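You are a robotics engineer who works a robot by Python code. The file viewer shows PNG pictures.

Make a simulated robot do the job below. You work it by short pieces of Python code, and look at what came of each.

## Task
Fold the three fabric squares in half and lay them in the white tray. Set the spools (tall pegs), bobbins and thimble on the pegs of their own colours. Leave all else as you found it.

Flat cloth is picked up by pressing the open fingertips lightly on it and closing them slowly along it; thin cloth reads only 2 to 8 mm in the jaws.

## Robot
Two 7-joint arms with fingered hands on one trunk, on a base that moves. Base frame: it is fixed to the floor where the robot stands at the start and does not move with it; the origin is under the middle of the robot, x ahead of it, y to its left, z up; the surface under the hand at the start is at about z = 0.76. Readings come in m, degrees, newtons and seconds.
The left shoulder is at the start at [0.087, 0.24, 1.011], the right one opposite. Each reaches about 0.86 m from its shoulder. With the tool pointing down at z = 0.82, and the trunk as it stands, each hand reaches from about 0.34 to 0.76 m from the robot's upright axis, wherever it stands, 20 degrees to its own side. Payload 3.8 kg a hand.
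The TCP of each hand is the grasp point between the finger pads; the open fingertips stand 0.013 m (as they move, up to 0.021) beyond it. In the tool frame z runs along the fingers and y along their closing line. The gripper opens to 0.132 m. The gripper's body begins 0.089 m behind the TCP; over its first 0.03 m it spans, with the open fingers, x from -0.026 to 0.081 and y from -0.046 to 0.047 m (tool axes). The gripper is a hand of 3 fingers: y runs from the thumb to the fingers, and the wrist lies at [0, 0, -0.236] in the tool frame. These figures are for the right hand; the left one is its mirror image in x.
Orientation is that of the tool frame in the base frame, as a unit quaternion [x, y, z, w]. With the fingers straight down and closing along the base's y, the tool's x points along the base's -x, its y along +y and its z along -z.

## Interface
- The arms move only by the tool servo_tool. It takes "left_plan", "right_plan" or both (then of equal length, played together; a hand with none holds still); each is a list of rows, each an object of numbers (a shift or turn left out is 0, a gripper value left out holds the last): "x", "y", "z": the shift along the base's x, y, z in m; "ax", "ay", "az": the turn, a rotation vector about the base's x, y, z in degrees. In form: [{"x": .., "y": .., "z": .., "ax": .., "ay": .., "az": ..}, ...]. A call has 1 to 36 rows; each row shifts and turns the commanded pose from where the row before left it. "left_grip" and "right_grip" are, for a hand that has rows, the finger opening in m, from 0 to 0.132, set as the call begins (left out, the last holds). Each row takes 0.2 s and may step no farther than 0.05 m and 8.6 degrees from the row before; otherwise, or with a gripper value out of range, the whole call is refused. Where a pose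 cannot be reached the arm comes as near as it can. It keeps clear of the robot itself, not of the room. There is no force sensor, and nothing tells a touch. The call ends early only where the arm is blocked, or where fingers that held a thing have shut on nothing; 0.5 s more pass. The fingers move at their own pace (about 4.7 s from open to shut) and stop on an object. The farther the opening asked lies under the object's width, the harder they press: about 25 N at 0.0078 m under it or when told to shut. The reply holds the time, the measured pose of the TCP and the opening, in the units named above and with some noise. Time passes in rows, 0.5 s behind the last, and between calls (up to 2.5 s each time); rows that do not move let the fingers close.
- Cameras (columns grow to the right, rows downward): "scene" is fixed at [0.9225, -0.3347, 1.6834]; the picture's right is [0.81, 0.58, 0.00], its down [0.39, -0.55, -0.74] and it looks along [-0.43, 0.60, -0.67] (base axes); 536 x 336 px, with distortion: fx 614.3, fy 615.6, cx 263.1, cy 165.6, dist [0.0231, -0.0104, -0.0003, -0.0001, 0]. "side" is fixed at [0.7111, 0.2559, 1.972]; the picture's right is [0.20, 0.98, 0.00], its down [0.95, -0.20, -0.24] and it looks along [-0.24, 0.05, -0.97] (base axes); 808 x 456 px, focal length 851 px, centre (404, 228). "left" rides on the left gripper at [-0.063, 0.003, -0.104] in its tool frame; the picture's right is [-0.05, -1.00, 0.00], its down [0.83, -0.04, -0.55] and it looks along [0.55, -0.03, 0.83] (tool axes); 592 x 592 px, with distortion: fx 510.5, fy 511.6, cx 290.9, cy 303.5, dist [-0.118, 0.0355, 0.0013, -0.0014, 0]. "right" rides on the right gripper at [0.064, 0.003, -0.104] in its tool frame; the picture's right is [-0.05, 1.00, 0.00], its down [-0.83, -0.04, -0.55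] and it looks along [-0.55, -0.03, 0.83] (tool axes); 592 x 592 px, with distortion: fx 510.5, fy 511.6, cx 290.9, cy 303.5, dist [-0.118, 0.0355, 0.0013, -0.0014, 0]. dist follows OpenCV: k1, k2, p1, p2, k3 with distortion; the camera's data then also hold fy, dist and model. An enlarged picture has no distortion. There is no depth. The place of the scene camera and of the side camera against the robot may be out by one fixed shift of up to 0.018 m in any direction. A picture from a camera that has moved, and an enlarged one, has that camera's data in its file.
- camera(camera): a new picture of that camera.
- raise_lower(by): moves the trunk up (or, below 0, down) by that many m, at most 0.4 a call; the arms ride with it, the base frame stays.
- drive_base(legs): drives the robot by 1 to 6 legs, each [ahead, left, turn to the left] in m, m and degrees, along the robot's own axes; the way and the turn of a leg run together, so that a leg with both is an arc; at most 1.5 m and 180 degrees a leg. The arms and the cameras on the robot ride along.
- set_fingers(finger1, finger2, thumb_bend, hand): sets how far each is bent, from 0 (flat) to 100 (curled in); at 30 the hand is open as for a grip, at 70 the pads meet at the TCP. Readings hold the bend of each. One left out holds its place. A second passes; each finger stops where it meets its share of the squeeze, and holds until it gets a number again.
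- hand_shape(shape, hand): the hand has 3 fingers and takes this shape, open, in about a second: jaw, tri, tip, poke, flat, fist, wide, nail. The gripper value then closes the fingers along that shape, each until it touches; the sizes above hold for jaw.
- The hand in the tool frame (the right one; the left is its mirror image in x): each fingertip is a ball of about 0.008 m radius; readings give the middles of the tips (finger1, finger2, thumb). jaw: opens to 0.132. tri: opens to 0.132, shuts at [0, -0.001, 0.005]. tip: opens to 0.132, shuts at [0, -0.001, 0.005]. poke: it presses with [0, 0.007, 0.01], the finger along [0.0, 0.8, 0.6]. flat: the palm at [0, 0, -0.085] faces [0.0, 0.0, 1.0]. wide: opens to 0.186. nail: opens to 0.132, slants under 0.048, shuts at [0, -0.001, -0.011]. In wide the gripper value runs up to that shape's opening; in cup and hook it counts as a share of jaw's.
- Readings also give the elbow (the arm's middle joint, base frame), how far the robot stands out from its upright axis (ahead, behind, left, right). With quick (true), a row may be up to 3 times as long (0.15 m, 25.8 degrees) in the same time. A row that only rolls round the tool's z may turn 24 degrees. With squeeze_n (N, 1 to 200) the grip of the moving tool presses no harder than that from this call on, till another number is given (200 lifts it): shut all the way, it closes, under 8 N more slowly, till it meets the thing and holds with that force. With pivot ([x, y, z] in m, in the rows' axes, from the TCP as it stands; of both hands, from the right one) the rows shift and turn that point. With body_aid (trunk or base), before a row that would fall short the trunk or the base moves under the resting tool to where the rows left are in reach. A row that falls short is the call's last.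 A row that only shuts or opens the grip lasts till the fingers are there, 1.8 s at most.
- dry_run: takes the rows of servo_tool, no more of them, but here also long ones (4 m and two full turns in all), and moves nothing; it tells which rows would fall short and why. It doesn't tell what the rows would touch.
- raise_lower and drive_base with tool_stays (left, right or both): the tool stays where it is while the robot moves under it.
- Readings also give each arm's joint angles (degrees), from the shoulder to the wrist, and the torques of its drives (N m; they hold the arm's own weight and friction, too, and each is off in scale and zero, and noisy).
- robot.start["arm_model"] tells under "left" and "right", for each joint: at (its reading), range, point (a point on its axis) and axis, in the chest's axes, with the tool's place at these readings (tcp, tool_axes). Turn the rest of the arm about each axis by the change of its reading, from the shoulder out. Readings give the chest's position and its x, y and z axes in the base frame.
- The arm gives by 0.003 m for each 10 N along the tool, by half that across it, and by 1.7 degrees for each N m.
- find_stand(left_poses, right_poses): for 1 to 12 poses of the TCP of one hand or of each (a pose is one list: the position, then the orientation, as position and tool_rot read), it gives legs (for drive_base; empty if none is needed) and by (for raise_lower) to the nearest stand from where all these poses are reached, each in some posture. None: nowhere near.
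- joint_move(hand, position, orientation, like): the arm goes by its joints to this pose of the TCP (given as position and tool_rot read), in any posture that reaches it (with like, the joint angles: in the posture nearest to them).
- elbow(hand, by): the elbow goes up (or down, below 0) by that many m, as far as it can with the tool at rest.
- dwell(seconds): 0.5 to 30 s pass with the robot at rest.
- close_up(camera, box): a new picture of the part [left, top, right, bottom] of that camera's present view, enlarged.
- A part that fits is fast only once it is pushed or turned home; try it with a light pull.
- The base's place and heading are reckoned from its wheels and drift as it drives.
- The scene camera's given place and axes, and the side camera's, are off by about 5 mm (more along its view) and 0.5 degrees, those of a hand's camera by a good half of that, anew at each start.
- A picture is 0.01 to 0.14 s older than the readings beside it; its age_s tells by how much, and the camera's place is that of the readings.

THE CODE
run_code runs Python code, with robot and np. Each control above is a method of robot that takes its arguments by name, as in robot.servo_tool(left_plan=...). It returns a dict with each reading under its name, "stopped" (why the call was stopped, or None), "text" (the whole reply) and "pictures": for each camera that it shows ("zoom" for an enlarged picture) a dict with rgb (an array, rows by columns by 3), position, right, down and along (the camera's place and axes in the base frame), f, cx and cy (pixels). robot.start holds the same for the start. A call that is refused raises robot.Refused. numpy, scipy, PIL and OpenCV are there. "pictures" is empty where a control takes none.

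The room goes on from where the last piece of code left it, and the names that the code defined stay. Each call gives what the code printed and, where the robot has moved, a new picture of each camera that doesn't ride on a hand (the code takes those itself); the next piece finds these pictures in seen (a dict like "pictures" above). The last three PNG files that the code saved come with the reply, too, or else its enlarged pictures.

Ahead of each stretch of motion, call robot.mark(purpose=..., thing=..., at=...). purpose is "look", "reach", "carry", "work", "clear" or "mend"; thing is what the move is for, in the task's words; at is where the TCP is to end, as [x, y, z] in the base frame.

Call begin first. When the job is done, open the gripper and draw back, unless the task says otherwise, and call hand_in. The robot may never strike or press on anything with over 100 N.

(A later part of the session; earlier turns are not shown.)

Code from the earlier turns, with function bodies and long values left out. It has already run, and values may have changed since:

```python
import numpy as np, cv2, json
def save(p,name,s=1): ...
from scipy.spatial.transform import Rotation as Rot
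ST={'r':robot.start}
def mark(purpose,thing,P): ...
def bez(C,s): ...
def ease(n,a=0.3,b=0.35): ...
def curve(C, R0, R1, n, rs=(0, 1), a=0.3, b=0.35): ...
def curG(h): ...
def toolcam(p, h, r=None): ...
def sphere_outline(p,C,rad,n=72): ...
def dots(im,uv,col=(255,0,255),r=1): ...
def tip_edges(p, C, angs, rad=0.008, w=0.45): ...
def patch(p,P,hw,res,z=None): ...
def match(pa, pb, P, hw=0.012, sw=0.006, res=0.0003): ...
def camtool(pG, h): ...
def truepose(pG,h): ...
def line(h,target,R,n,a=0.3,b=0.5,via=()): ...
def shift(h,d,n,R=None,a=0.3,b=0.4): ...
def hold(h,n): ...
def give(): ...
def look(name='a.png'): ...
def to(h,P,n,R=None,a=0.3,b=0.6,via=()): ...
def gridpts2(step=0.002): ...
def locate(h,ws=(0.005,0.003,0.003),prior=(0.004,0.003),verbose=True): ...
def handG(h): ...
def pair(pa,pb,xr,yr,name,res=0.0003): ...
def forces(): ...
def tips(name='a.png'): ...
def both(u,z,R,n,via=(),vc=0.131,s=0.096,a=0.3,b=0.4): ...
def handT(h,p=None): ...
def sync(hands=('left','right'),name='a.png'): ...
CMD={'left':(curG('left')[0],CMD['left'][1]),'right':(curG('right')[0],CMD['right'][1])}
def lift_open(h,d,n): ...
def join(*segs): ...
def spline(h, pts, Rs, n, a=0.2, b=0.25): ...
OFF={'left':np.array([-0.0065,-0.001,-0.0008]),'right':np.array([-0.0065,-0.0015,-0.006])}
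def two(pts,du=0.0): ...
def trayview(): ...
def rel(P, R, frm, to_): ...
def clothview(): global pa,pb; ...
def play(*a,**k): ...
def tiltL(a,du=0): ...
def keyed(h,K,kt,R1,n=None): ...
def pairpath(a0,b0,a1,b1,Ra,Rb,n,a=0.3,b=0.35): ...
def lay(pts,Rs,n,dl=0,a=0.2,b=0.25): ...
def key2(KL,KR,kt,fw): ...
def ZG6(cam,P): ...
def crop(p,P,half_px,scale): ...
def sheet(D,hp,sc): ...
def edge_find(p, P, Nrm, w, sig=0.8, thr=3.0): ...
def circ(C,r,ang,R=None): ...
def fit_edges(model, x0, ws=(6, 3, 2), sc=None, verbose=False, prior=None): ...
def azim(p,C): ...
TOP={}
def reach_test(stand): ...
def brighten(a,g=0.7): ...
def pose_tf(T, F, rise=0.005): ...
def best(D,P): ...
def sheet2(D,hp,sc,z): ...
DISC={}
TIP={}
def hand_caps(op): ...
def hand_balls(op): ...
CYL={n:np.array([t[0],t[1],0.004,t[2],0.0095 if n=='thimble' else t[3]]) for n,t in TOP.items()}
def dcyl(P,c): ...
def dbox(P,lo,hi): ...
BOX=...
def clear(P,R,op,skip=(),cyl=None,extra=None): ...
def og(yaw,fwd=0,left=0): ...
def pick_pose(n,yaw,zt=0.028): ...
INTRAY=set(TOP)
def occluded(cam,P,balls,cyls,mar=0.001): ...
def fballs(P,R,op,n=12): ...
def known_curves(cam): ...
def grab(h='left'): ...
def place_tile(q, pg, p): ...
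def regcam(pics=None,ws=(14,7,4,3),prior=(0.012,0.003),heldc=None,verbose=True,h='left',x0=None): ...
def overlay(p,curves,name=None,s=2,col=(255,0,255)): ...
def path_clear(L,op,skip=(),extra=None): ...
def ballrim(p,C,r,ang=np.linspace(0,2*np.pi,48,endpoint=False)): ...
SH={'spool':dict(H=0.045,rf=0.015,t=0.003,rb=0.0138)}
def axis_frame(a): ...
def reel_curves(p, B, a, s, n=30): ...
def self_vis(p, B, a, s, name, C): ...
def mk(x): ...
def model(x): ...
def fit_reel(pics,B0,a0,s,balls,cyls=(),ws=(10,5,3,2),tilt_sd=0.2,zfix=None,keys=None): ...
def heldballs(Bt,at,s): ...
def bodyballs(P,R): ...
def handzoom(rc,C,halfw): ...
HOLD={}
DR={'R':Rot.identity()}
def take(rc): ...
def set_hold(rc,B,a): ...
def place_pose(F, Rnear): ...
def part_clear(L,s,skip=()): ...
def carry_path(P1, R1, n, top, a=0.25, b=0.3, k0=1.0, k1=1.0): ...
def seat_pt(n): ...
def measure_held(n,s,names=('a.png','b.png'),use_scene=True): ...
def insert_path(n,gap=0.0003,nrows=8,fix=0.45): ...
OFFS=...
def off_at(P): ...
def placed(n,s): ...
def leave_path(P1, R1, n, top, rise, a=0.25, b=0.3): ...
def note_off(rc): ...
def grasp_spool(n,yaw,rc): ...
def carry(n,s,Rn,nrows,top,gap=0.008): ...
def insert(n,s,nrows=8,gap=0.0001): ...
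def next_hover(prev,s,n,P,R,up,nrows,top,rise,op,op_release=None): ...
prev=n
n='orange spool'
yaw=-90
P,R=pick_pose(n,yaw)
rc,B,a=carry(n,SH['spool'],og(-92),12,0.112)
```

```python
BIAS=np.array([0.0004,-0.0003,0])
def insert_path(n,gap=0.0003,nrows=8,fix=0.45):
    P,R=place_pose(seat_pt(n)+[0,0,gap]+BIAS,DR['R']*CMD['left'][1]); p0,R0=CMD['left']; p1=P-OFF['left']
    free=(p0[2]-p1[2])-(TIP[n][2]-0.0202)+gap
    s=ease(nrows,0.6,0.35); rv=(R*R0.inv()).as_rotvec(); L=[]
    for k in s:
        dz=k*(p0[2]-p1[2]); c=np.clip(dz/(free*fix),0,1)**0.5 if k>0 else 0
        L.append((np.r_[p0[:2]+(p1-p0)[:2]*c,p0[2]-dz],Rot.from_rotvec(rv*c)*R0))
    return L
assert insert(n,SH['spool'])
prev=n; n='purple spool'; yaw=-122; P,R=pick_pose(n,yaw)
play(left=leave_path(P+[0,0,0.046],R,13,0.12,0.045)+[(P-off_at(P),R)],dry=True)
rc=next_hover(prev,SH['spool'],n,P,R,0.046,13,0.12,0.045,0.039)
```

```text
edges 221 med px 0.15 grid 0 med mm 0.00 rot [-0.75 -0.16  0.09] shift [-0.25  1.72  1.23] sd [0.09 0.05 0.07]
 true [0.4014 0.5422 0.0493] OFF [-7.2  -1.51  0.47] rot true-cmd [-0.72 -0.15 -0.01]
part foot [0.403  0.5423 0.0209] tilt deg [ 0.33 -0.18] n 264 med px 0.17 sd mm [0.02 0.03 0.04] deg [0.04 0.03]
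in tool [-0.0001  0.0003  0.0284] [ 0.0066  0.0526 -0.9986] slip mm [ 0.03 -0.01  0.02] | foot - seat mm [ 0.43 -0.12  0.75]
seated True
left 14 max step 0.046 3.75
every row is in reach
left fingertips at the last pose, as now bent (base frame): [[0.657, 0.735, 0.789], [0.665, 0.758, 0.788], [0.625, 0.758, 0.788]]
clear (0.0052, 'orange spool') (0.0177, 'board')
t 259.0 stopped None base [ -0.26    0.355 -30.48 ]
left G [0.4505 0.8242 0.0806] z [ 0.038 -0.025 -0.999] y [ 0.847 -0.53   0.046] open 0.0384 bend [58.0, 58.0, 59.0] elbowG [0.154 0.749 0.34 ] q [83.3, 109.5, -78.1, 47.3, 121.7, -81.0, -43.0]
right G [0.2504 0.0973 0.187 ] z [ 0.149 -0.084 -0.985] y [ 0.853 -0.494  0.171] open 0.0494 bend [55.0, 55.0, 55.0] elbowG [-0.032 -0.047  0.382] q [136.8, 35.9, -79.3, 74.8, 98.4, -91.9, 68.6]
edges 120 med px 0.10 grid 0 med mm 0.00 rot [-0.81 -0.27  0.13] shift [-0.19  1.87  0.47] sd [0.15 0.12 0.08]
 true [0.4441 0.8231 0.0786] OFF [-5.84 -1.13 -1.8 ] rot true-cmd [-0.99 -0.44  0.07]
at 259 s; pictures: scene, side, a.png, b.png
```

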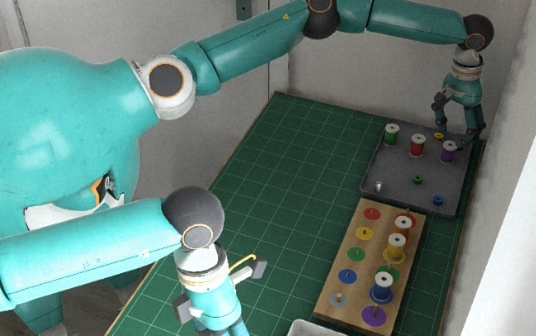

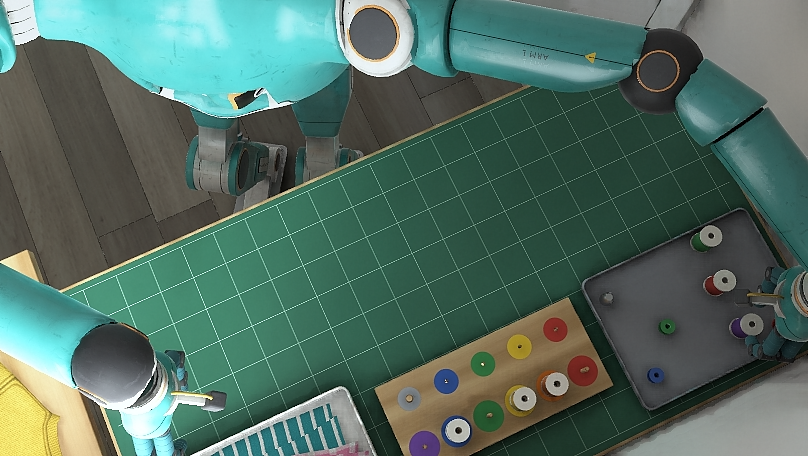

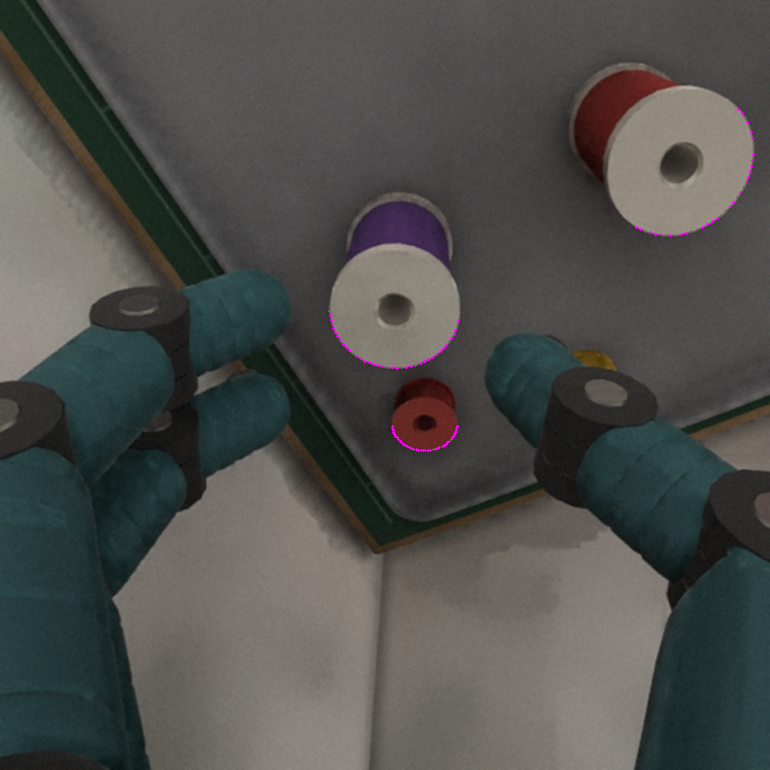

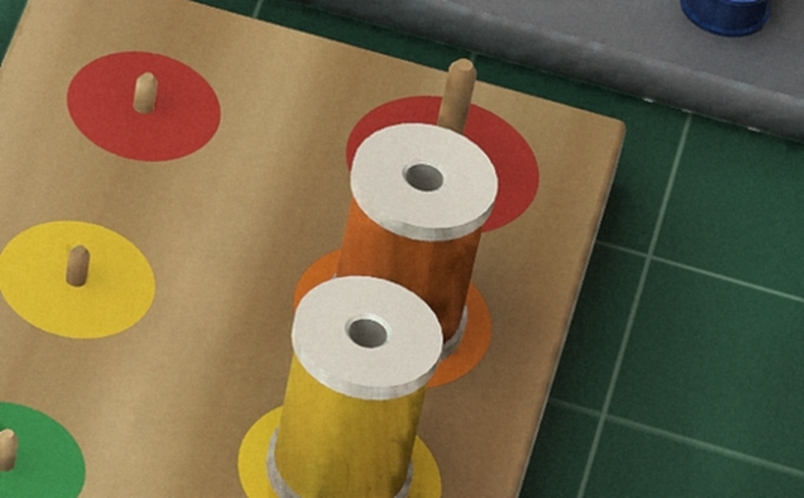

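```python
def carry_path(P1,R1,n,top,a=0.25,b=0.33,k0=1.0,k1=1.0):
    p0,R0=CMD['left']; p1=np.array(P1)-OFF['left']; zt=top-OFF['left'][2]; d=(p1-p0)*[1,1,0]
    C=[p0,np.r_[p0[:2],p0[2]+(zt-p0[2])*0.8*k0],np.r_[p0[:2],zt+0.012],np.r_[(p0+d*0.5)[:2],zt+0.012],np.r_[p1[:2],zt+0.012],np.r_[p1[:2],p1[2]+(zt-p1[2])*0.75],p1]
    return curve(C,R0,R1,n,rs=(0.12,0.9),a=a,b=b)
def carry(n,s,Rn,nrows,top,gap=0.008,need=0.007):
    F=np.r_[DISC[n][:2],TIP[n][2]+gap]; P,R=place_pose(F,Rn); o=off_at(P)
    L=carry_path(P-o+OFF['left'],R,nrows,top)
    c1=path_clear(L,ST['r']['left_opening']); c2=part_clear(L,s,['peg '+n,'rim near','rim far','rim left']); print('clear',c1,c2,'step',max(np.linalg.norm(a[0]-b[0]) for a,b in zip(L[1:],L[:-1])).round(3))
    assert c1[0]>0.002 and c2[0]>need
    mark('carry',n,place_pose(seat_pt(n),Rn)[0]); r=play(left=L); OFF['left']=o
    out=measure_held(n,s); note_off(out[0]); return out
rc,B,a=grasp_spool(n,yaw,rc)
assert 0.018<ST['r']['left_opening']<0.026 and a[2]>0.998
rc,B,a=carry(n,SH['spool'],og(-97),18,0.13)
```

```text
clear (0.0116, 'rim far') (0.0046, 'purple spool')
open 0.0247 [[-0.0111, 0.0184, 0.0049], [0.0121, 0.0198, 0.0047], [0.0001, -0.0192, 0.0036]]
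edges 47 med px 0.11 grid 0 med mm 0.00 rot [-0.47  0.01  0.17] shift [-0.18  0.38 -0.52] sd [1.04 0.95 1.1 ]
 true [0.4433 0.8226 0.0323] OFF [-5.78 -1.23 -2.17] rot true-cmd [-0.65 -0.16  0.1 ]
part foot [0.4453 0.8217 0.0049] tilt deg [ 0.51 -0.79] n 342 med px 0.18 sd mm [0.02 0.02 0.03] deg [0.03 0.03]
in tool [0.0005 0.0009 0.0274] [-0.0151  0.065  -0.9978] slip mm [ 0.19  1.52 -1.24] | foot - seat mm [ 42.79 471.3  -15.27]
clear (0.0161, 'red spool') (0.0168, 'blue spool') step 0.039
t 265.6 stopped None base [ -0.26    0.355 -30.48 ]
left G [0.4084 0.3515 0.088 ] z [ 0.063 -0.01  -0.998] y [ 0.99  -0.126  0.064] open 0.0244 bend [63.0, 63.0, 63.0] elbowG [0.25  0.615 0.294] q [103.2, 78.4, -61.2, 89.8, 91.0, -93.4, 59.4]
right G [0.2503 0.0974 0.1871] z [ 0.149 -0.084 -0.985] y [ 0.853 -0.494  0.171] open 0.0494 bend [55.0, 55.0, 55.0] elbowG [-0.032 -0.047  0.382] q [136.9, 35.9, -79.3, 74.8, 98.5, -92.0, 68.6]
edges 397 med px 0.11 grid 8 med mm 0.02 rot [-0.72  0.11  0.11] shift [0.16 1.79 0.42] sd [0.11 0.04 0.08]
 true [0.4006 0.3509 0.087 ] OFF [-6.91 -0.68 -0.95] rot true-cmd [-0.62 -0.05 -0.04]
part foot [0.4034 0.3505 0.0598] tilt deg [0.55 0.33] n 331 med px 0.18 sd mm [0.02 0.02 0.04] deg [0.03 0.03]
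in tool [0.0004 0.0012 0.0274] [-0.0079  0.0719 -0.9974] slip mm [-0.13  0.29 -0.05] | foot - seat mm [ 0.91  0.16 39.59]
at 266 s; pictures: scene, side, a.png, b.png
```

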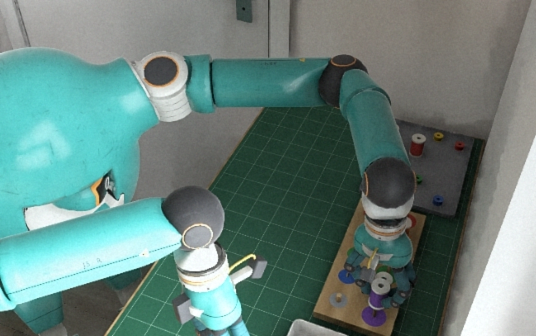

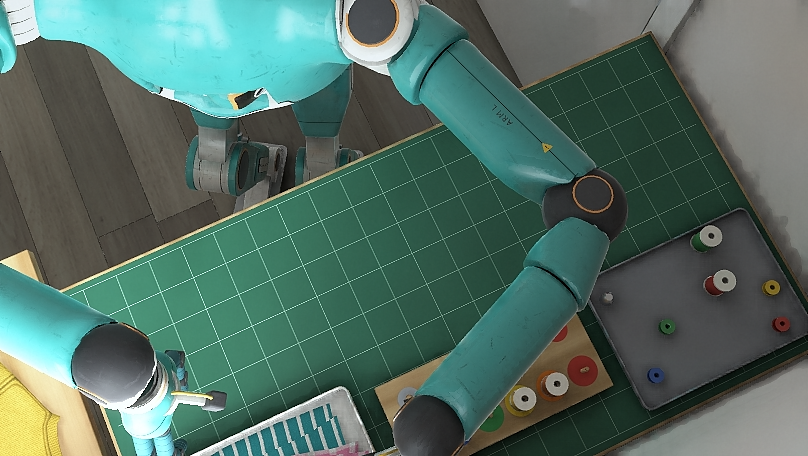

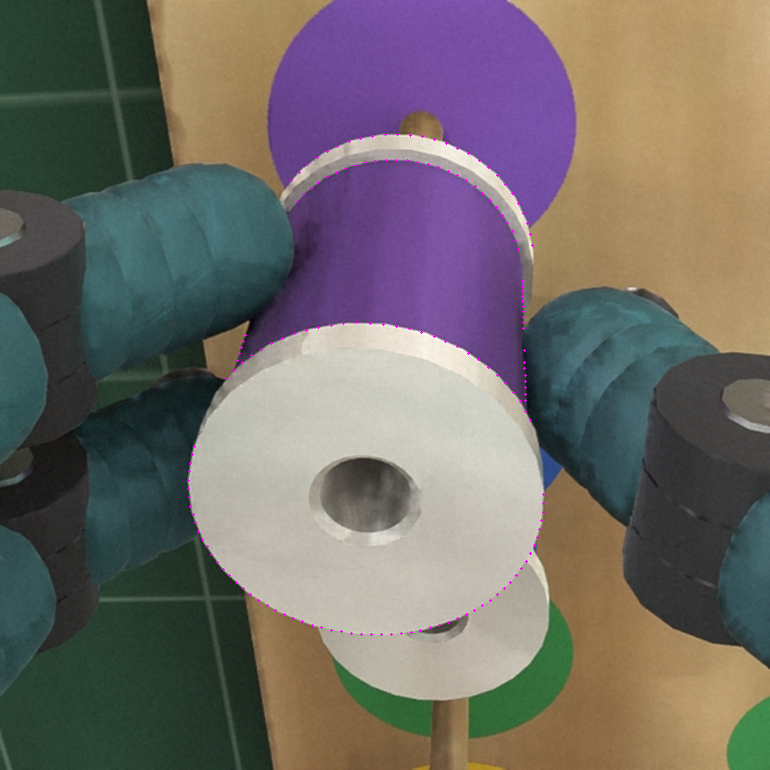

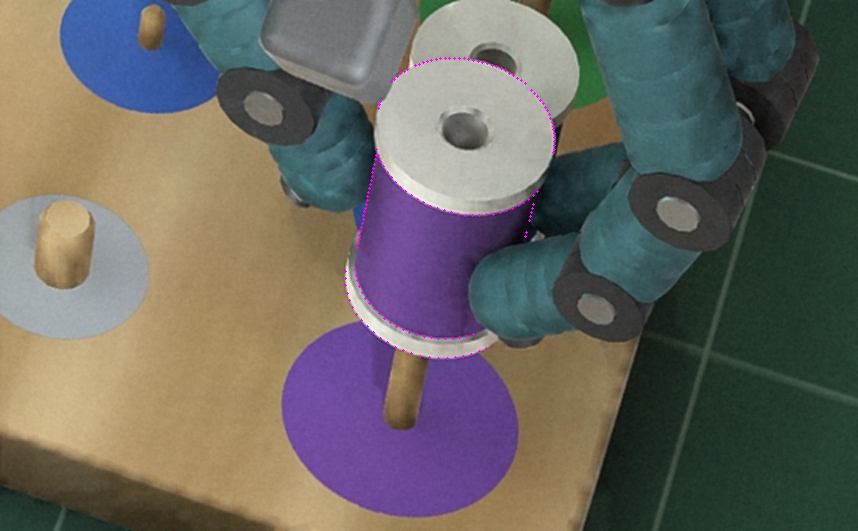

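```python
BIAS=np.array([0.0002,-0.0002,0])
assert insert(n,SH['spool'],gap=-0.0001)
prev=n; n='red spool'; yaw=-62; P,R=pick_pose(n,yaw)
print(clear(P,R,0.039,[n]))
play(left=leave_path(P+[0,0,0.046],R,17,0.125,0.045)+[(P-off_at(P),R)],dry=True)
rc=next_hover(prev,SH['spool'],n,P,R,0.046,17,0.125,0.045,0.039)
```

```text
edges 245 med px 0.11 grid 0 med mm 0.00 rot [-0.72  0.1   0.16] shift [-0.    1.35  1.27] sd [0.11 0.03 0.09]
 true [0.3997 0.3502 0.0478] OFF [-6.85 -0.95 -0.52] rot true-cmd [-0.78  0.04 -0.05]
part foot [0.4026 0.3498 0.0204] tilt deg [-0.82  0.31] n 328 med px 0.20 sd mm [0.02 0.02 0.04] deg [0.03 0.03]
in tool [0.0003 0.001  0.0275] [-0.0072  0.0559 -0.9984] slip mm [-0.02 -0.18  0.09] | foot - seat mm [ 0.04 -0.54  0.23]
seated True
(0.0135, 'green spool')
left 18 max step 0.046 3.36
every row is in reach
left fingertips at the last pose, as now bent (base frame): [[0.6, 0.736, 0.788], [0.585, 0.754, 0.788], [0.563, 0.719, 0.787]]
clear (0.0049, 'purple spool') (0.0151, 'board')
t 272.5 stopped None base [ -0.26    0.355 -30.48 ]
left G [0.3814 0.8201 0.0794] z [ 0.035  0.016 -0.999] y [0.882 0.469 0.038] open 0.0382 bend [58.0, 58.0, 59.0] elbowG [0.085 0.78  0.386] q [85.9, 125.4, -86.0, 75.2, 121.2, -71.3, 26.2]
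right G [0.2504 0.0973 0.1871] z [ 0.149 -0.084 -0.985] y [ 0.853 -0.494  0.171] open 0.0494 bend [55.0, 55.0, 55.0] elbowG [-0.032 -0.047  0.382] q [136.9, 35.9, -79.3, 74.8, 98.5, -92.0, 68.6]
edges 94 med px 0.11 grid 77 med mm 0.03 rot [-0.5  -0.4   0.07] shift [-1.35  0.31 -0.01] sd [0.07 0.08 0.07]
 true [0.3749 0.8182 0.0778] OFF [-6.04 -1.92 -1.71] rot true-cmd [-0.71 -0.29  0.07]
at 273 s; pictures: scene, side, a.png, b.png
```

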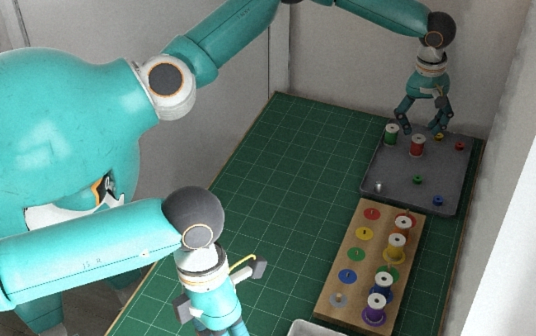

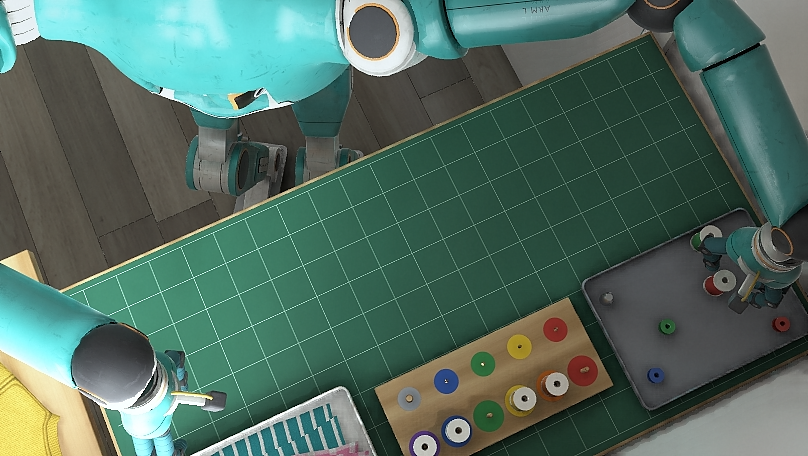

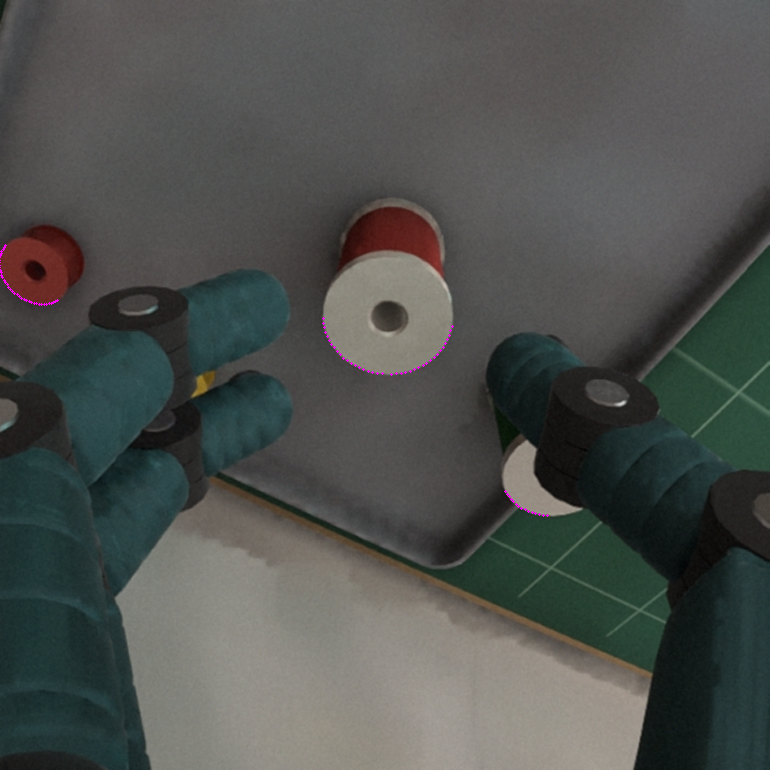

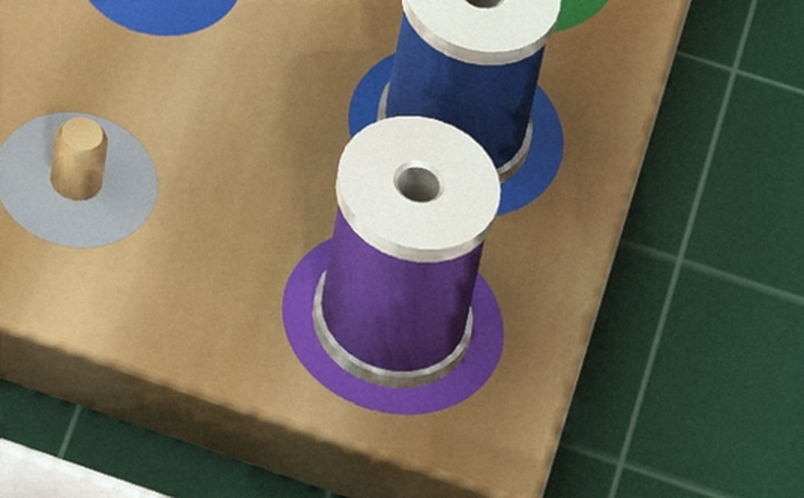

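```python
rc,B,a=grasp_spool(n,yaw,rc)
assert 0.018<ST['r']['left_opening']<0.027 and a[2]>0.998
rc,B,a=carry(n,SH['spool'],og(-88),12,0.108)
```

```text
clear (0.0136, 'green spool') (0.0047, 'red spool')
open 0.0228 [[-0.0121, 0.0198, 0.0043], [0.0122, 0.0199, 0.0048], [-0.0002, -0.0193, 0.0043]]
edges 23 med px 0.13 grid 28 med mm 0.01 rot [-0.53 -0.36  0.09] shift [-1.28  1.03  0.27] sd [0.37 0.35 0.34]
 true [0.3749 0.819  0.0325] OFF [-6.18 -1.8  -1.88] rot true-cmd [-0.66 -0.32  0.1 ]
part foot [0.3778 0.8205 0.0044] tilt deg [0.08 1.15] n 337 med px 0.23 sd mm [0.02 0.02 0.03] deg [0.04 0.03]
in tool [0.0004 0.0021 0.0282] [ 0.0042  0.0521 -0.9986] slip mm [ 0.    2.31 -0.51] | foot - seat mm [-24.72 230.15 -15.76]
clear (0.0157, 'green spool') (0.0177, 'orange spool') step 0.031
t 278.2 stopped None base [ -0.26    0.355 -30.48 ]
left G [0.4069 0.5917 0.0882] z [ 0.049  0.019 -0.999] y [0.998 0.033 0.049] open 0.0223 bend [63.0, 62.0, 64.0] elbowG [0.146 0.751 0.355] q [88.9, 111.4, -64.3, 95.1, 103.9, -81.0, 41.1]
right G [0.2504 0.0974 0.187 ] z [ 0.149 -0.084 -0.985] y [ 0.853 -0.494  0.171] open 0.0494 bend [55.0, 55.0, 55.0] elbowG [-0.032 -0.047  0.382] q [136.8, 35.9, -79.3, 74.8, 98.4, -91.9, 68.6]
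edges 297 med px 0.12 grid 71 med mm 0.02 rot [-0.57 -0.16  0.01] shift [-0.37  0.91 -0.02] sd [0.04 0.03 0.05]
 true [0.3995 0.59   0.0871] OFF [-6.85 -1.29 -1.15] rot true-cmd [-0.47 -0.3   0.08]
part foot [0.4027 0.5907 0.0587] tilt deg [ 0.56 -0.02] n 340 med px 0.18 sd mm [0.02 0.02 0.03] deg [0.03 0.03]
in tool [0.0004 0.0018 0.0286] [ 0.0067  0.0617 -0.9981] slip mm [-0.02 -0.38  0.43] | foot - seat mm [ 0.15  0.27 38.46]
at 278 s; pictures: scene, side, a.png, b.png
```

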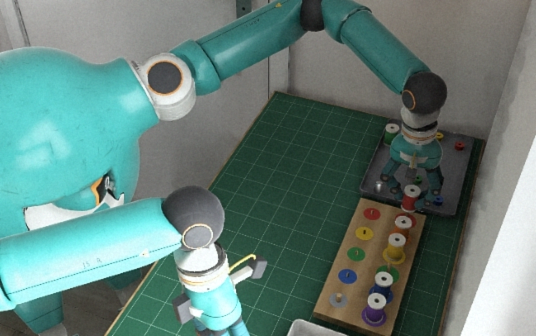

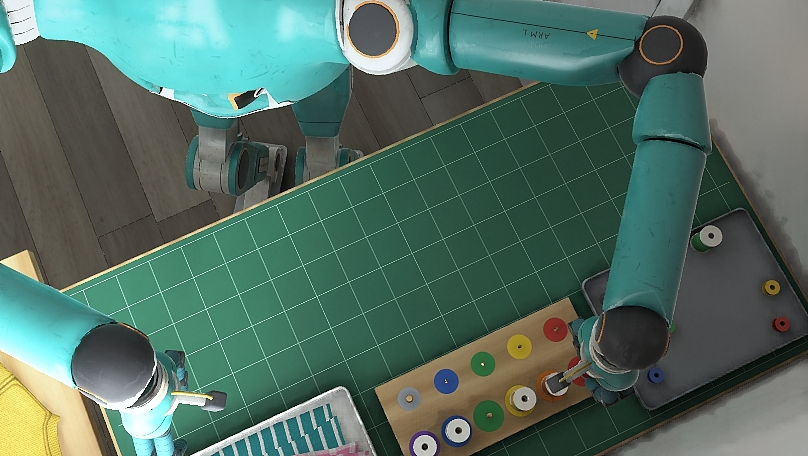

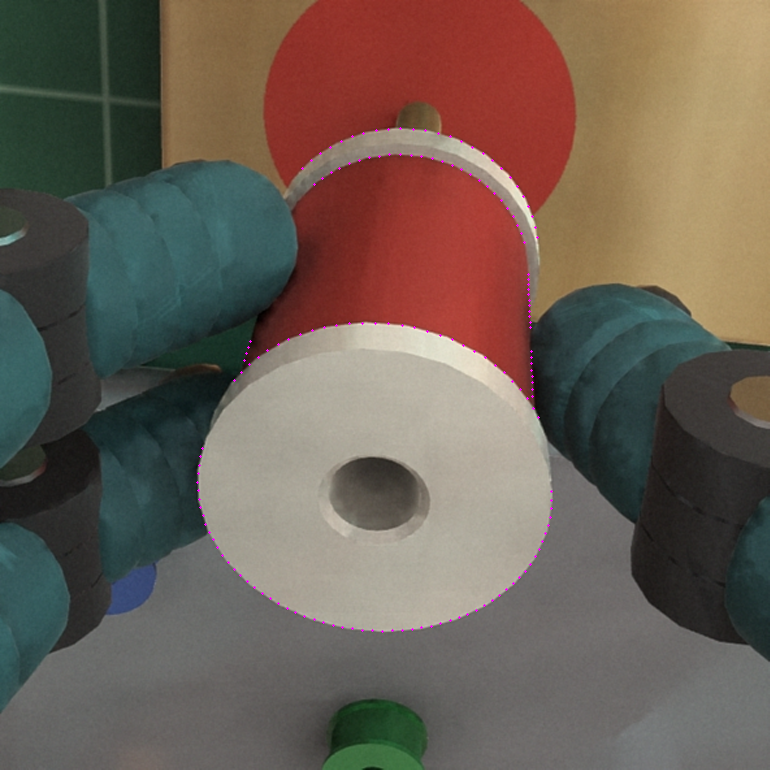

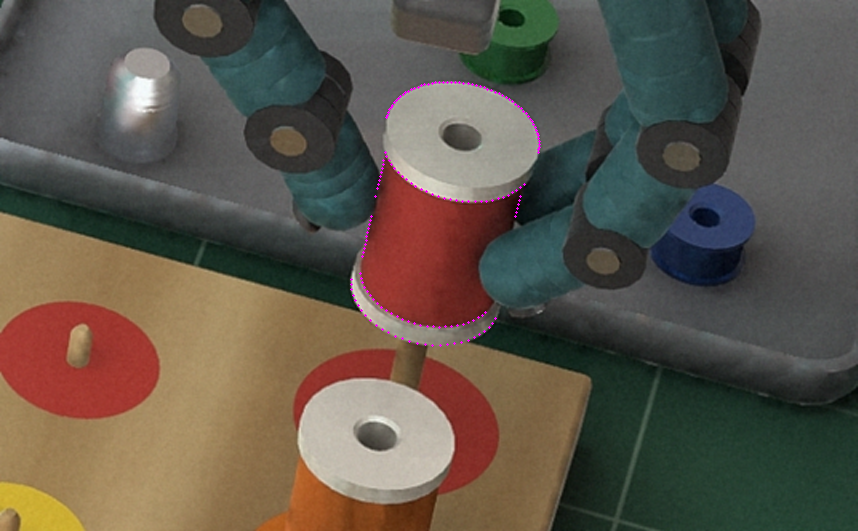

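```python
assert insert(n,SH['spool'],gap=-0.0001)
prev=n; n='green spool'; yaw=-90; P,R=pick_pose(n,yaw,0.029)
play(left=leave_path(P+[0,0,0.046],R,12,0.112,0.045)+[(P-off_at(P),R)],dry=True)
rc=next_hover(prev,SH['spool'],n,P,R,0.045,12,0.112,0.045,0.039)
```

```text
edges 198 med px 0.18 grid 1 med mm 0.16 rot [-0.68 -0.23  0.12] shift [-0.58  0.84  1.41] sd [0.09 0.05 0.07]
 true [0.3992 0.5893 0.0492] OFF [-6.89 -1.56 -0.46] rot true-cmd [-0.78 -0.44  0.11]
part foot [0.4027 0.5898 0.0208] tilt deg [-0.13  0.26] n 274 med px 0.19 sd mm [0.02 0.03 0.04] deg [0.03 0.04]
in tool [0.0004 0.0018 0.0286] [ 0.0059  0.0618 -0.9981] slip mm [ 0.02 -0.01 -0.04] | foot - seat mm [ 0.22 -0.6   0.64]
seated True
left 13 max step 0.046 0.31
every row is in reach
left fingertips at the last pose, as now bent (base frame): [[0.536, 0.725, 0.788], [0.531, 0.749, 0.788], [0.495, 0.728, 0.788]]
clear (0.0041, 'red spool') (0.0175, 'board')
t 284.1 stopped None base [ -0.26    0.355 -30.48 ]
left G [0.3182 0.8357 0.0785] z [ 0.044  0.002 -0.999] y [ 0.999 -0.002  0.044] open 0.0379 bend [58.0, 58.0, 58.0] elbowG [0.024 0.799 0.4  ] q [93.4, 136.6, -94.8, 88.0, 119.2, -68.2, -2.0]
right G [0.2503 0.0972 0.1869] z [ 0.149 -0.084 -0.985] y [ 0.853 -0.494  0.171] open 0.0494 bend [55.0, 55.0, 55.0] elbowG [-0.032 -0.047  0.382] q [136.8, 35.9, -79.3, 74.8, 98.4, -91.9, 68.6]
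edges 40 med px 0.13 grid 130 med mm 0.02 rot [-0.5  -0.19  0.1 ] shift [-0.07  1.34  0.12] sd [0.23 0.32 0.17]
 true [0.3126 0.8346 0.0776] OFF [-5.24 -0.9  -1.38] rot true-cmd [-0.39 -0.33  0.01]
at 284 s; pictures: scene, side, a.png, b.png
```

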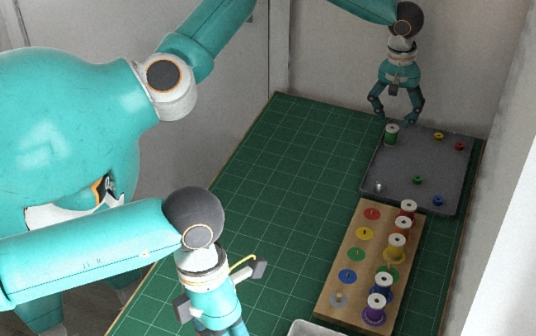

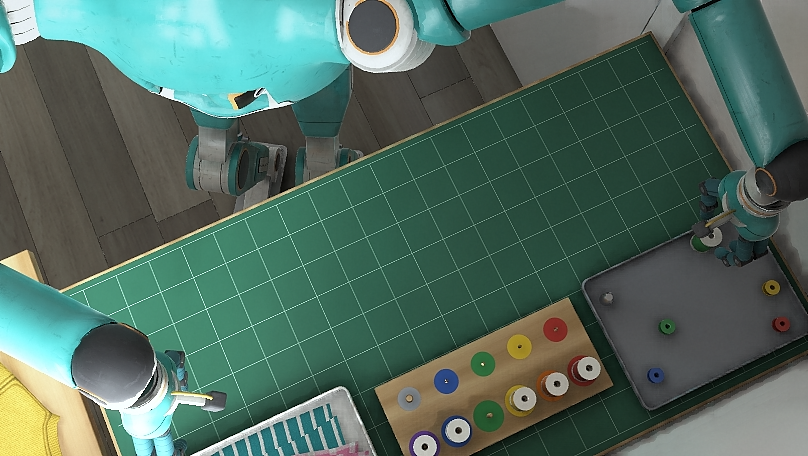

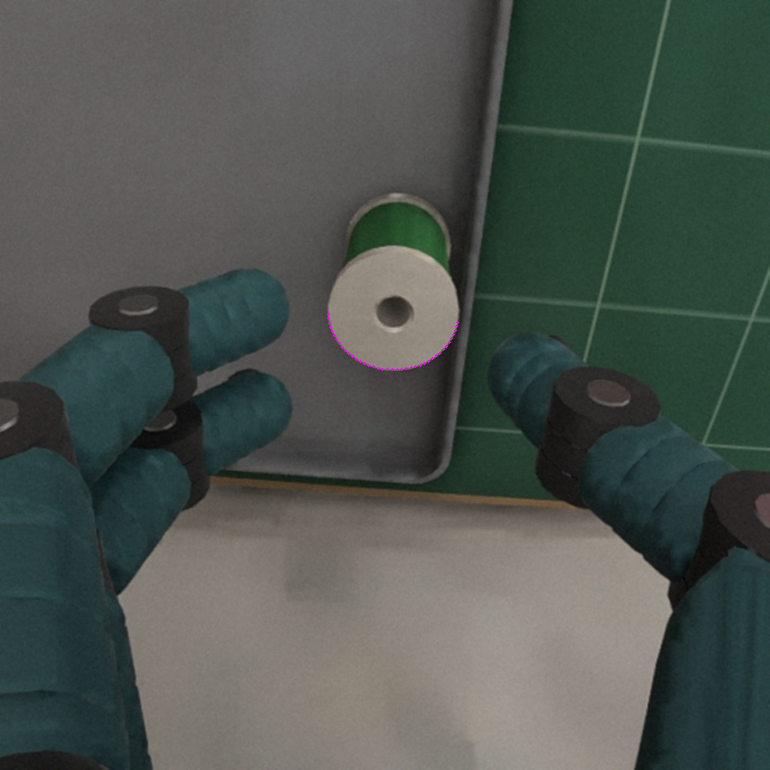

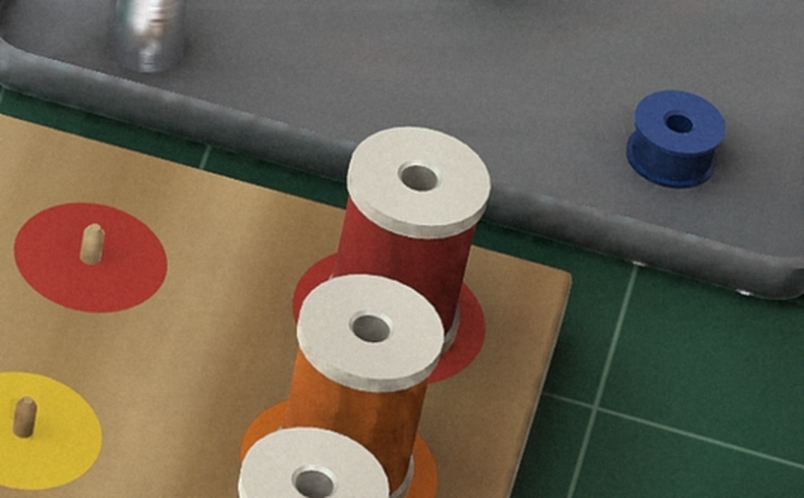

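```python
rc,B,a=grasp_spool(n,yaw,rc)
assert 0.018<ST['r']['left_opening']<0.027 and a[2]>0.998
rc,B,a=carry(n,SH['spool'],og(-92),16,0.13)
```

```text
clear (0.0059, 'rim near') (0.0043, 'green spool')
open 0.0202 [[-0.0112, 0.0188, 0.0049], [0.012, 0.0204, 0.006], [0.0, -0.0194, 0.0054]]
edges 0 med px 0.00 grid 70 med mm 0.01 rot [-0.21 -0.61  0.03] shift [-2.13 -0.2  -0.21] sd [0.99 0.97 1.2 ]
 true [0.3114 0.8336 0.0323] OFF [-5.87 -1.22 -1.79] rot true-cmd [-0.01 -0.68 -0.06]
part foot [0.3146 0.834  0.0037] tilt deg [-0.19  0.41] n 310 med px 0.36 sd mm [0.02 0.02 0.04] deg [0.04 0.03]
in tool [0.0004 0.0016 0.0287] [ 0.0069  0.0504 -0.9987] slip mm [0.18 2.   0.05] | foot - seat mm [-87.94 387.63 -16.55]
clear (0.0076, 'rim near') (0.0168, 'yellow spool') step 0.038
t 290.6 stopped None base [ -0.26    0.355 -30.48 ]
left G [0.4075 0.4467 0.0891] z [ 0.04   0.003 -0.999] y [ 0.998 -0.037  0.04 ] open 0.0209 bend [64.0, 63.0, 64.0] elbowG [0.217 0.684 0.31 ] q [95.7, 92.1, -58.0, 94.7, 95.9, -91.1, 56.1]
right G [0.2504 0.0974 0.1871] z [ 0.149 -0.084 -0.985] y [ 0.853 -0.494  0.171] open 0.0494 bend [55.0, 55.0, 55.0] elbowG [-0.032 -0.047  0.382] q [137.0, 35.9, -79.3, 74.8, 98.5, -92.0, 68.6]
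edges 342 med px 0.13 grid 22 med mm 0.08 rot [-0.81 -0.06  0.23] shift [-0.07  1.6   1.5 ] sd [0.06 0.03 0.06]
 true [0.3998 0.4456 0.0889] OFF [-7.06 -1.34 -0.38] rot true-cmd [-0.94 -0.15  0.04]
part foot [0.4026 0.4457 0.0604] tilt deg [-0.03  0.93] n 307 med px 0.16 sd mm [0.02 0.02 0.04] deg [0.03 0.03]
in tool [0.0004 0.0016 0.0286] [ 0.0066  0.0407 -0.9992] slip mm [ 0.01 -0.01 -0.14] | foot - seat mm [ 0.1  -0.7  40.16]
at 291 s; pictures: scene, side, a.png, b.png
```

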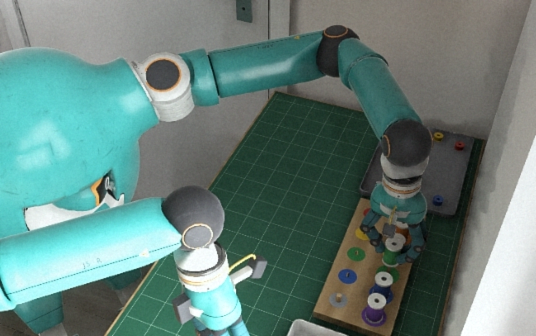

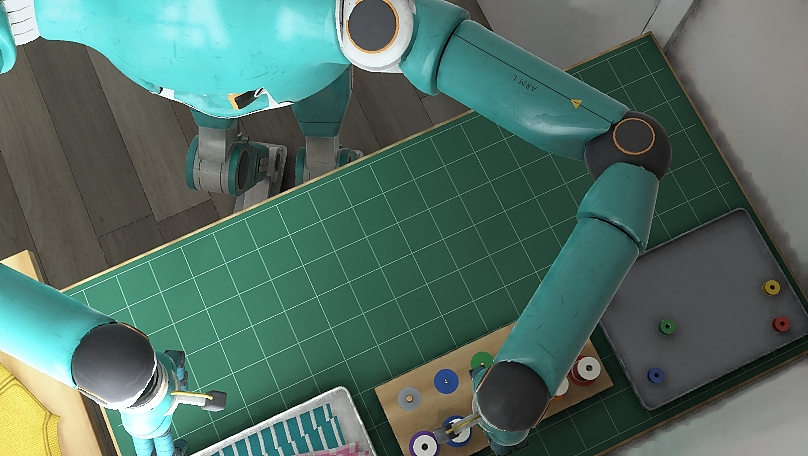

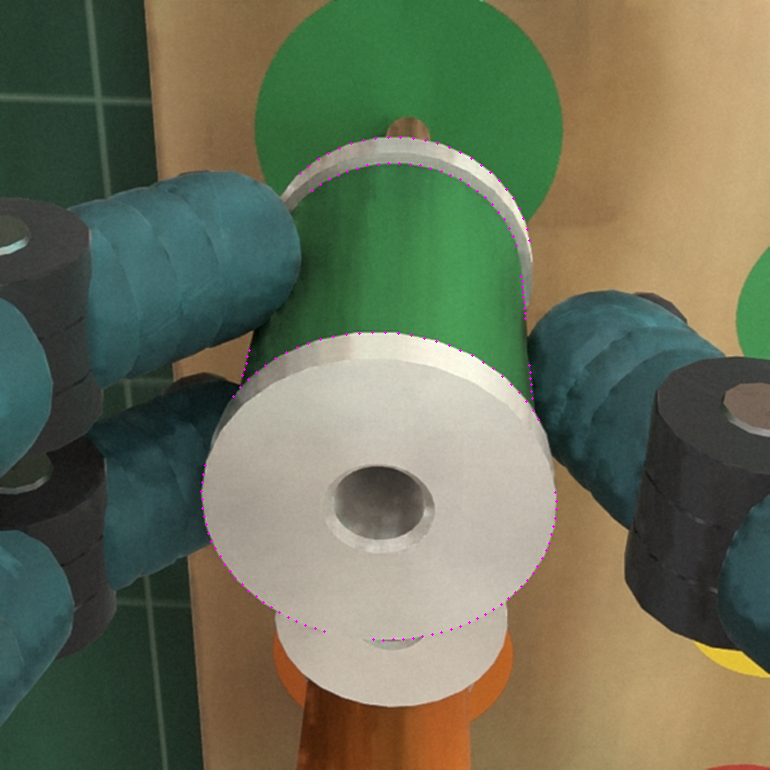

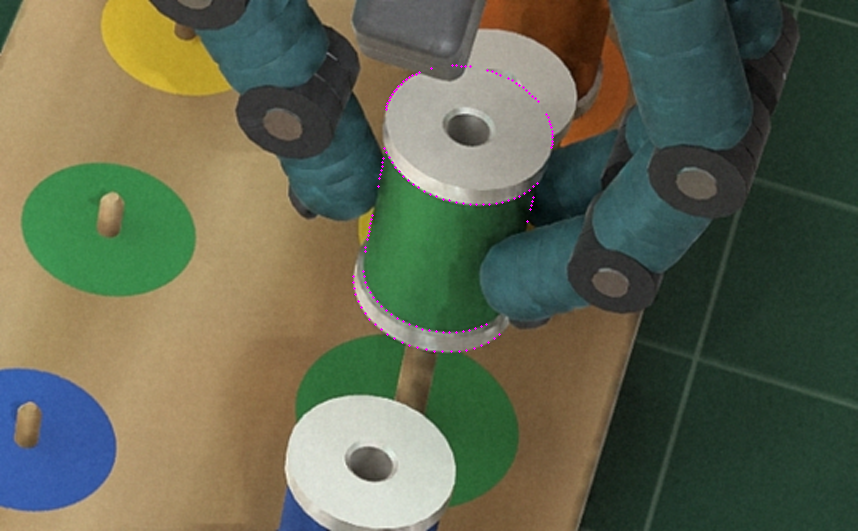

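```python
print([(j['range']) for j in robot.start['arm_model']['left']['joints']] if 'joints' in robot.start['arm_model']['left'] else robot.start['arm_model']['left'])
BP=np.array([0,0.0015,0.0047])
def bob_pose(xy,floor,yaw,fwd=0,left=0,op=0.03,air=0.0008):
    R=og(yaw,fwd,left); P=np.r_[xy,0]-R.apply(BP); d=op/2+0.0085
    tips=R.apply([[0,-d,0.0038],[-0.012,d,0.0055],[0.012,d,0.0055]]); low=(tips[:,2]-[0.009,0.0087,0.0087]).min()
    P[2]=floor+air-low; return P,R,(P[2]+tips[:,2]-floor)
cy=dict(CYL); cy['green spool']=np.r_[DISC['green spool'][:2],0.02,0.065,0.015]
for k in ('green bobbin','blue bobbin','yellow bobbin','red bobbin','thimble'):
    print(k)
    print(' pick ',[(y,)+clear(*bob_pose(TOP[k][:2],0.004,y)[:2],0.03,[k],cy) for y in (-90,-105,-120,-135,-150,-165,-180,-195)])
    print(' place',[(y,)+clear(*bob_pose(DISC[k][:2],0.0202,y)[:2],0.03,['board','peg '+k],cy) for y in (-90,-105,-120,-135,-150,-165,-180,-195)])
print(bob_pose([0,0],0,-180)[2],bob_pose([0,0],0,-180,6)[2])
```

```text
{'at': [54.8, 132.89, -18.87, 115.44, 127.77, -81.67, 112.81], 'range': [[-66.0, 170.0], [-23.0, 147.0], [-147.0, 147.0], [2.0, 144.0], [-164.0, 164.0], [-115.0, 115.0], [-172.0, 172.0]], 'point': [[0.02, 0.1739, 0.0], [0.0367, 0.2404, 0.0083], [0.0024, 0.3165, 0.0571], [-0.0544, 0.4927, 0.1894], [0.028, 0.4772, 0.2434], [0.202, 0.4006, 0.3128], [0.2302, 0.401, 0.2656]], 'axis': [[0.0, -0.9553, -0.2955], [0.5765, -0.2415, 0.7806], [0.3544, -0.7869, -0.5051], [0.5102, 0.6154, -0.6008], [-0.8599, 0.3785, -0.3426], [-0.3256, -0.9235, -0.203], [-0.5137, -0.0074, 0.8579]], 'slides': [False, False, False, False, False, False, False], 'tcp': [0.3234, 0.4023, 0.11], 'tool_axes': [[-0.8579, -0.0044, -0.5137], [-0.0076, 1.0, 0.0041], [0.5137, 0.0074, -0.8579]]}
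green bobbin
 pick  [(-90, 0.02, 'blue bobbin'), (-105, 0.0168, 'blue bobbin'), (-120, 0.0181, 'blue bobbin'), (-135, 0.0198, 'blue bobbin'), (-150, 0.0172, 'blue bobbin'), (-165, 0.0176, 'blue bobbin'), (-180, 0.0226, 'blue bobbin'), (-195, 0.0308, 'blue bobbin')]
 place [(-90, 0.0025, 'yellow spool'), (-105, 0.0042, 'green spool'), (-120, 0.0028, 'green spool'), (-135, 0.0037, 'green spool'), (-150, 0.0092, 'green spool'), (-165, 0.0137, 'peg blue bobbin'), (-180, 0.0157, 'peg yellow bobbin'), (-195, 0.0137, 'peg blue bobbin')]
blue bobbin
 pick  [(-90, 0.0026, 'rim far'), (-105, 0.0011, 'rim far'), (-120, 0.0007, 'rim far'), (-135, -0.0007, 'rim right'), (-150, -0.0019, 'rim right'), (-165, -0.0016, 'rim right'), (-180, 0.0003, 'rim right'), (-195, -0.0016, 'rim right')]
 place [(-90, 0.0, 'blue spool'), (-105, 0.0035, 'blue spool'), (-120, -0.0001, 'blue spool'), (-135, 0.0042, 'blue spool'), (-150, 0.0087, 'peg thimble'), (-165, 0.0091, 'peg thimble'), (-180, 0.0117, 'peg thimble'), (-195, 0.0091, 'peg thimble')]
yellow bobbin
 pick  [(-90, 0.005, 'red bobbin'), (-105, 0.0079, 'left wall'), (-120, 0.0051, 'red bobbin'), (-135, 0.0006, 'rim left'), (-150, -0.0031, 'rim left'), (-165, -0.0055, 'rim left'), (-180, -0.0063, 'rim left'), (-195, -0.0055, 'rim left')]
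 place [(-90, 0.0, 'orange spool'), (-105, 0.0028, 'orange spool'), (-120, 0.0075, 'yellow spool'), (-135, 0.0055, 'yellow spool'), (-150, 0.0103, 'yellow spool'), (-165, 0.0141, 'peg green bobbin'), (-180, 0.0155, 'peg red bobbin'), (-195, 0.0141, 'peg green bobbin')]
red bobbin
 pick  [(-90, -0.0066, 'rim far'), (-105, -0.0074, 'rim far'), (-120, -0.0074, 'rim far'), (-135, -0.0074, 'rim far'), (-150, -0.006, 'rim far'), (-165, -0.002, 'rim far'), (-180, 0.0012, 'back wall'), (-195, 0.0012, 'back wall')]
 place [(-90, 0.0, 'red spool'), (-105, -0.0007, 'red spool'), (-120, 0.0045, 'red spool'), (-135, 0.0091, 'orange spool'), (-150, 0.0116, 'orange spool'), (-165, 0.0142, 'peg yellow bobbin'), (-180, 0.0166, 'peg yellow bobbin'), (-195, 0.0142, 'peg yellow bobbin')]
thimble
 pick  [(-90, -0.0012, 'rim near'), (-105, -0.0038, 'rim right'), (-120, -0.0074, 'rim right'), (-135, -0.0074, 'rim right'), (-150, -0.0074, 'rim right'), (-165, -0.0074, 'rim right'), (-180, -0.0074, 'rim right'), (-195, -0.0074, 'rim right')]
 place [(-90, 0.0001, 'purple spool'), (-105, -0.0003, 'purple spool'), (-120, -0.0003, 'purple spool'), (-135, 0.005, 'purple spool'), (-150, 0.0128, 'purple spool'), (-165, 0.0163, 'peg blue bobbin'), (-180, 0.0154, 'peg blue bobbin'), (-195, 0.0163, 'peg blue bobbin')]
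[0.0098 0.0101 0.0101] [0.0105 0.0095 0.012 ]
at 291 s; pictures: none, as the robot has not moved
```

```python
BP=np.array([0,0.002,0.0047]); OPB=0.025
cy=dict(CYL); cy['green spool']=np.r_[DISC['green spool'][:2],0.02,0.065,0.015]
plan=[('green bobbin',(-140,0,0),(-155,0,0)),('red bobbin',(-182,5,0),(-165,5,0)),('yellow bobbin',(-112,0,3),(-152,2,2)),('blue bobbin',(-88,0,0),(-30,0,0)),('thimble',(-68,0,0),(-28,0,0))]
L=[CMD['left']]
for k,pk,pl in plan:
    P,R,hs=bob_pose(TOP[k][:2],0.004,*pk,op=OPB); c=clear(P,R,OPB,[k],cy); cy.pop(k)
    P2,R2,_=bob_pose(DISC[k][:2],0.0202,*pl,op=OPB); c2=clear(P2,R2,OPB,['board','peg '+k],cy)
    cy[k]=np.r_[DISC[k][:2],0.02,0.032,0.0103]
    print(k,P.round(4),hs.round(4),c,c2,[ (q,clear(P,R,OPB,[k]+[z for z in list(BOX)+list(cy) if z!=q],cy)[0]) for q in ('back wall','left wall')])
    for X,Q in ((P,R),(P2,R2)):
        o=off_at(X); L+=[(X+[0,0,0.06]-o,Q),(X-o,Q),(X+[0,0,0.06]-o,Q)]
play(left=L,dry=True)
save(ZG6('scene',TOP['thimble'][:3]),'a.png',2)
save(ZG6('scene',TOP['red bobbin'][:3]),'b.png',2)
save(ZG6('side',TOP['red bobbin'][:3]),'c.png',1.5)
```

```text
green bobbin [0.3969 0.7298 0.0185] [0.0098 0.0099 0.0099] (0.0206, 'blue bobbin') (0.0125, 'green spool') [('back wall', 0.072), ('left wall', 0.1688)]
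red bobbin [0.4624 0.8772 0.0192] [0.0106 0.0095 0.0116] (0.0041, 'rim far') (0.016, 'peg yellow bobbin') [('back wall', 0.011), ('left wall', 0.0133)]
yellow bobbin [0.4103 0.8896 0.0191] [0.0108 0.0095 0.0107] (0.0103, 'rim left') (0.008, 'green bobbin') [('back wall', 0.0523), ('left wall', 0.0147)]
blue bobbin [0.4486 0.6811 0.0185] [0.0098 0.0099 0.0099] (0.0042, 'rim far') (0.0091, 'green bobbin') [('back wall', 0.0149), ('left wall', 0.2161)]
thimble [0.3259 0.6696 0.0185] [0.0098 0.0099 0.0099] (0.0022, 'rim near') (0.009, 'blue bobbin') [('back wall', 0.1367), ('left wall', 0.2323)]
left 30 max step 0.4241 64.06
Traceback (most recent call last):
  File "code159", line 12, in <module>
    play(left=L,dry=True)
    ~~~~^^^^^^^^^^^^^^^^^
  File "code90", line 3, in play
    r=_play(*a,**k)
  File "code15", line 33, in play
    kw.pop('squeeze_n',None); print(robot.dry_run(**kw)['text']); return
                                    ~~~~~~~~~~~~~^^^^^^
Refused: row 28 goes too far
at 291 s; pictures: scene, side
```

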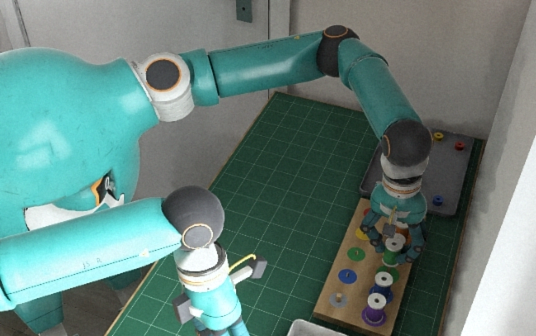

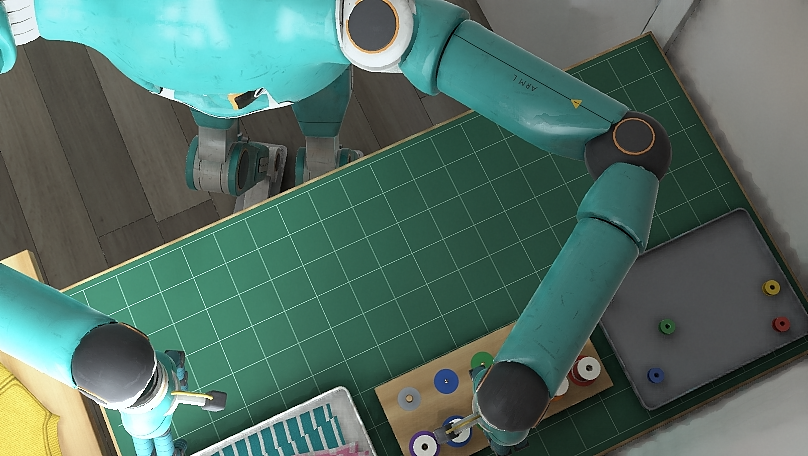

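```python
play(left=L[:19],dry=True)
play(left=[L[0]]+L[19:],dry=True)
save(ZG6('scene',TOP['thimble'][:3]),'a.png',2)
save(ZG6('scene',TOP['red bobbin'][:3]),'b.png',2)
save(ZG6('side',TOP['red bobbin'][:3]),'c.png',1.5)
```

```text
left 18 max step 0.4241 53.17
left hand would fall short: row 7, 8, 9 (row 7: the arm is stretched; short by 0.01 m and 1.0 degrees; another posture of the arm reaches the last pose; with body_aid the robot looks for a place from which the rows are in reach)
left fingertips at the last pose, as now bent (base frame): [[0.613, 0.418, 0.849], [0.631, 0.434, 0.85], [0.597, 0.455, 0.85]]
left 12 max step 0.3145 58.0
every row is in reach
left fingertips at the last pose, as now bent (base frame): [[0.666, 0.289, 0.85], [0.643, 0.295, 0.85], [0.645, 0.255, 0.849]]
at 291 s; pictures: scene, side, a.png, b.png, c.png
```

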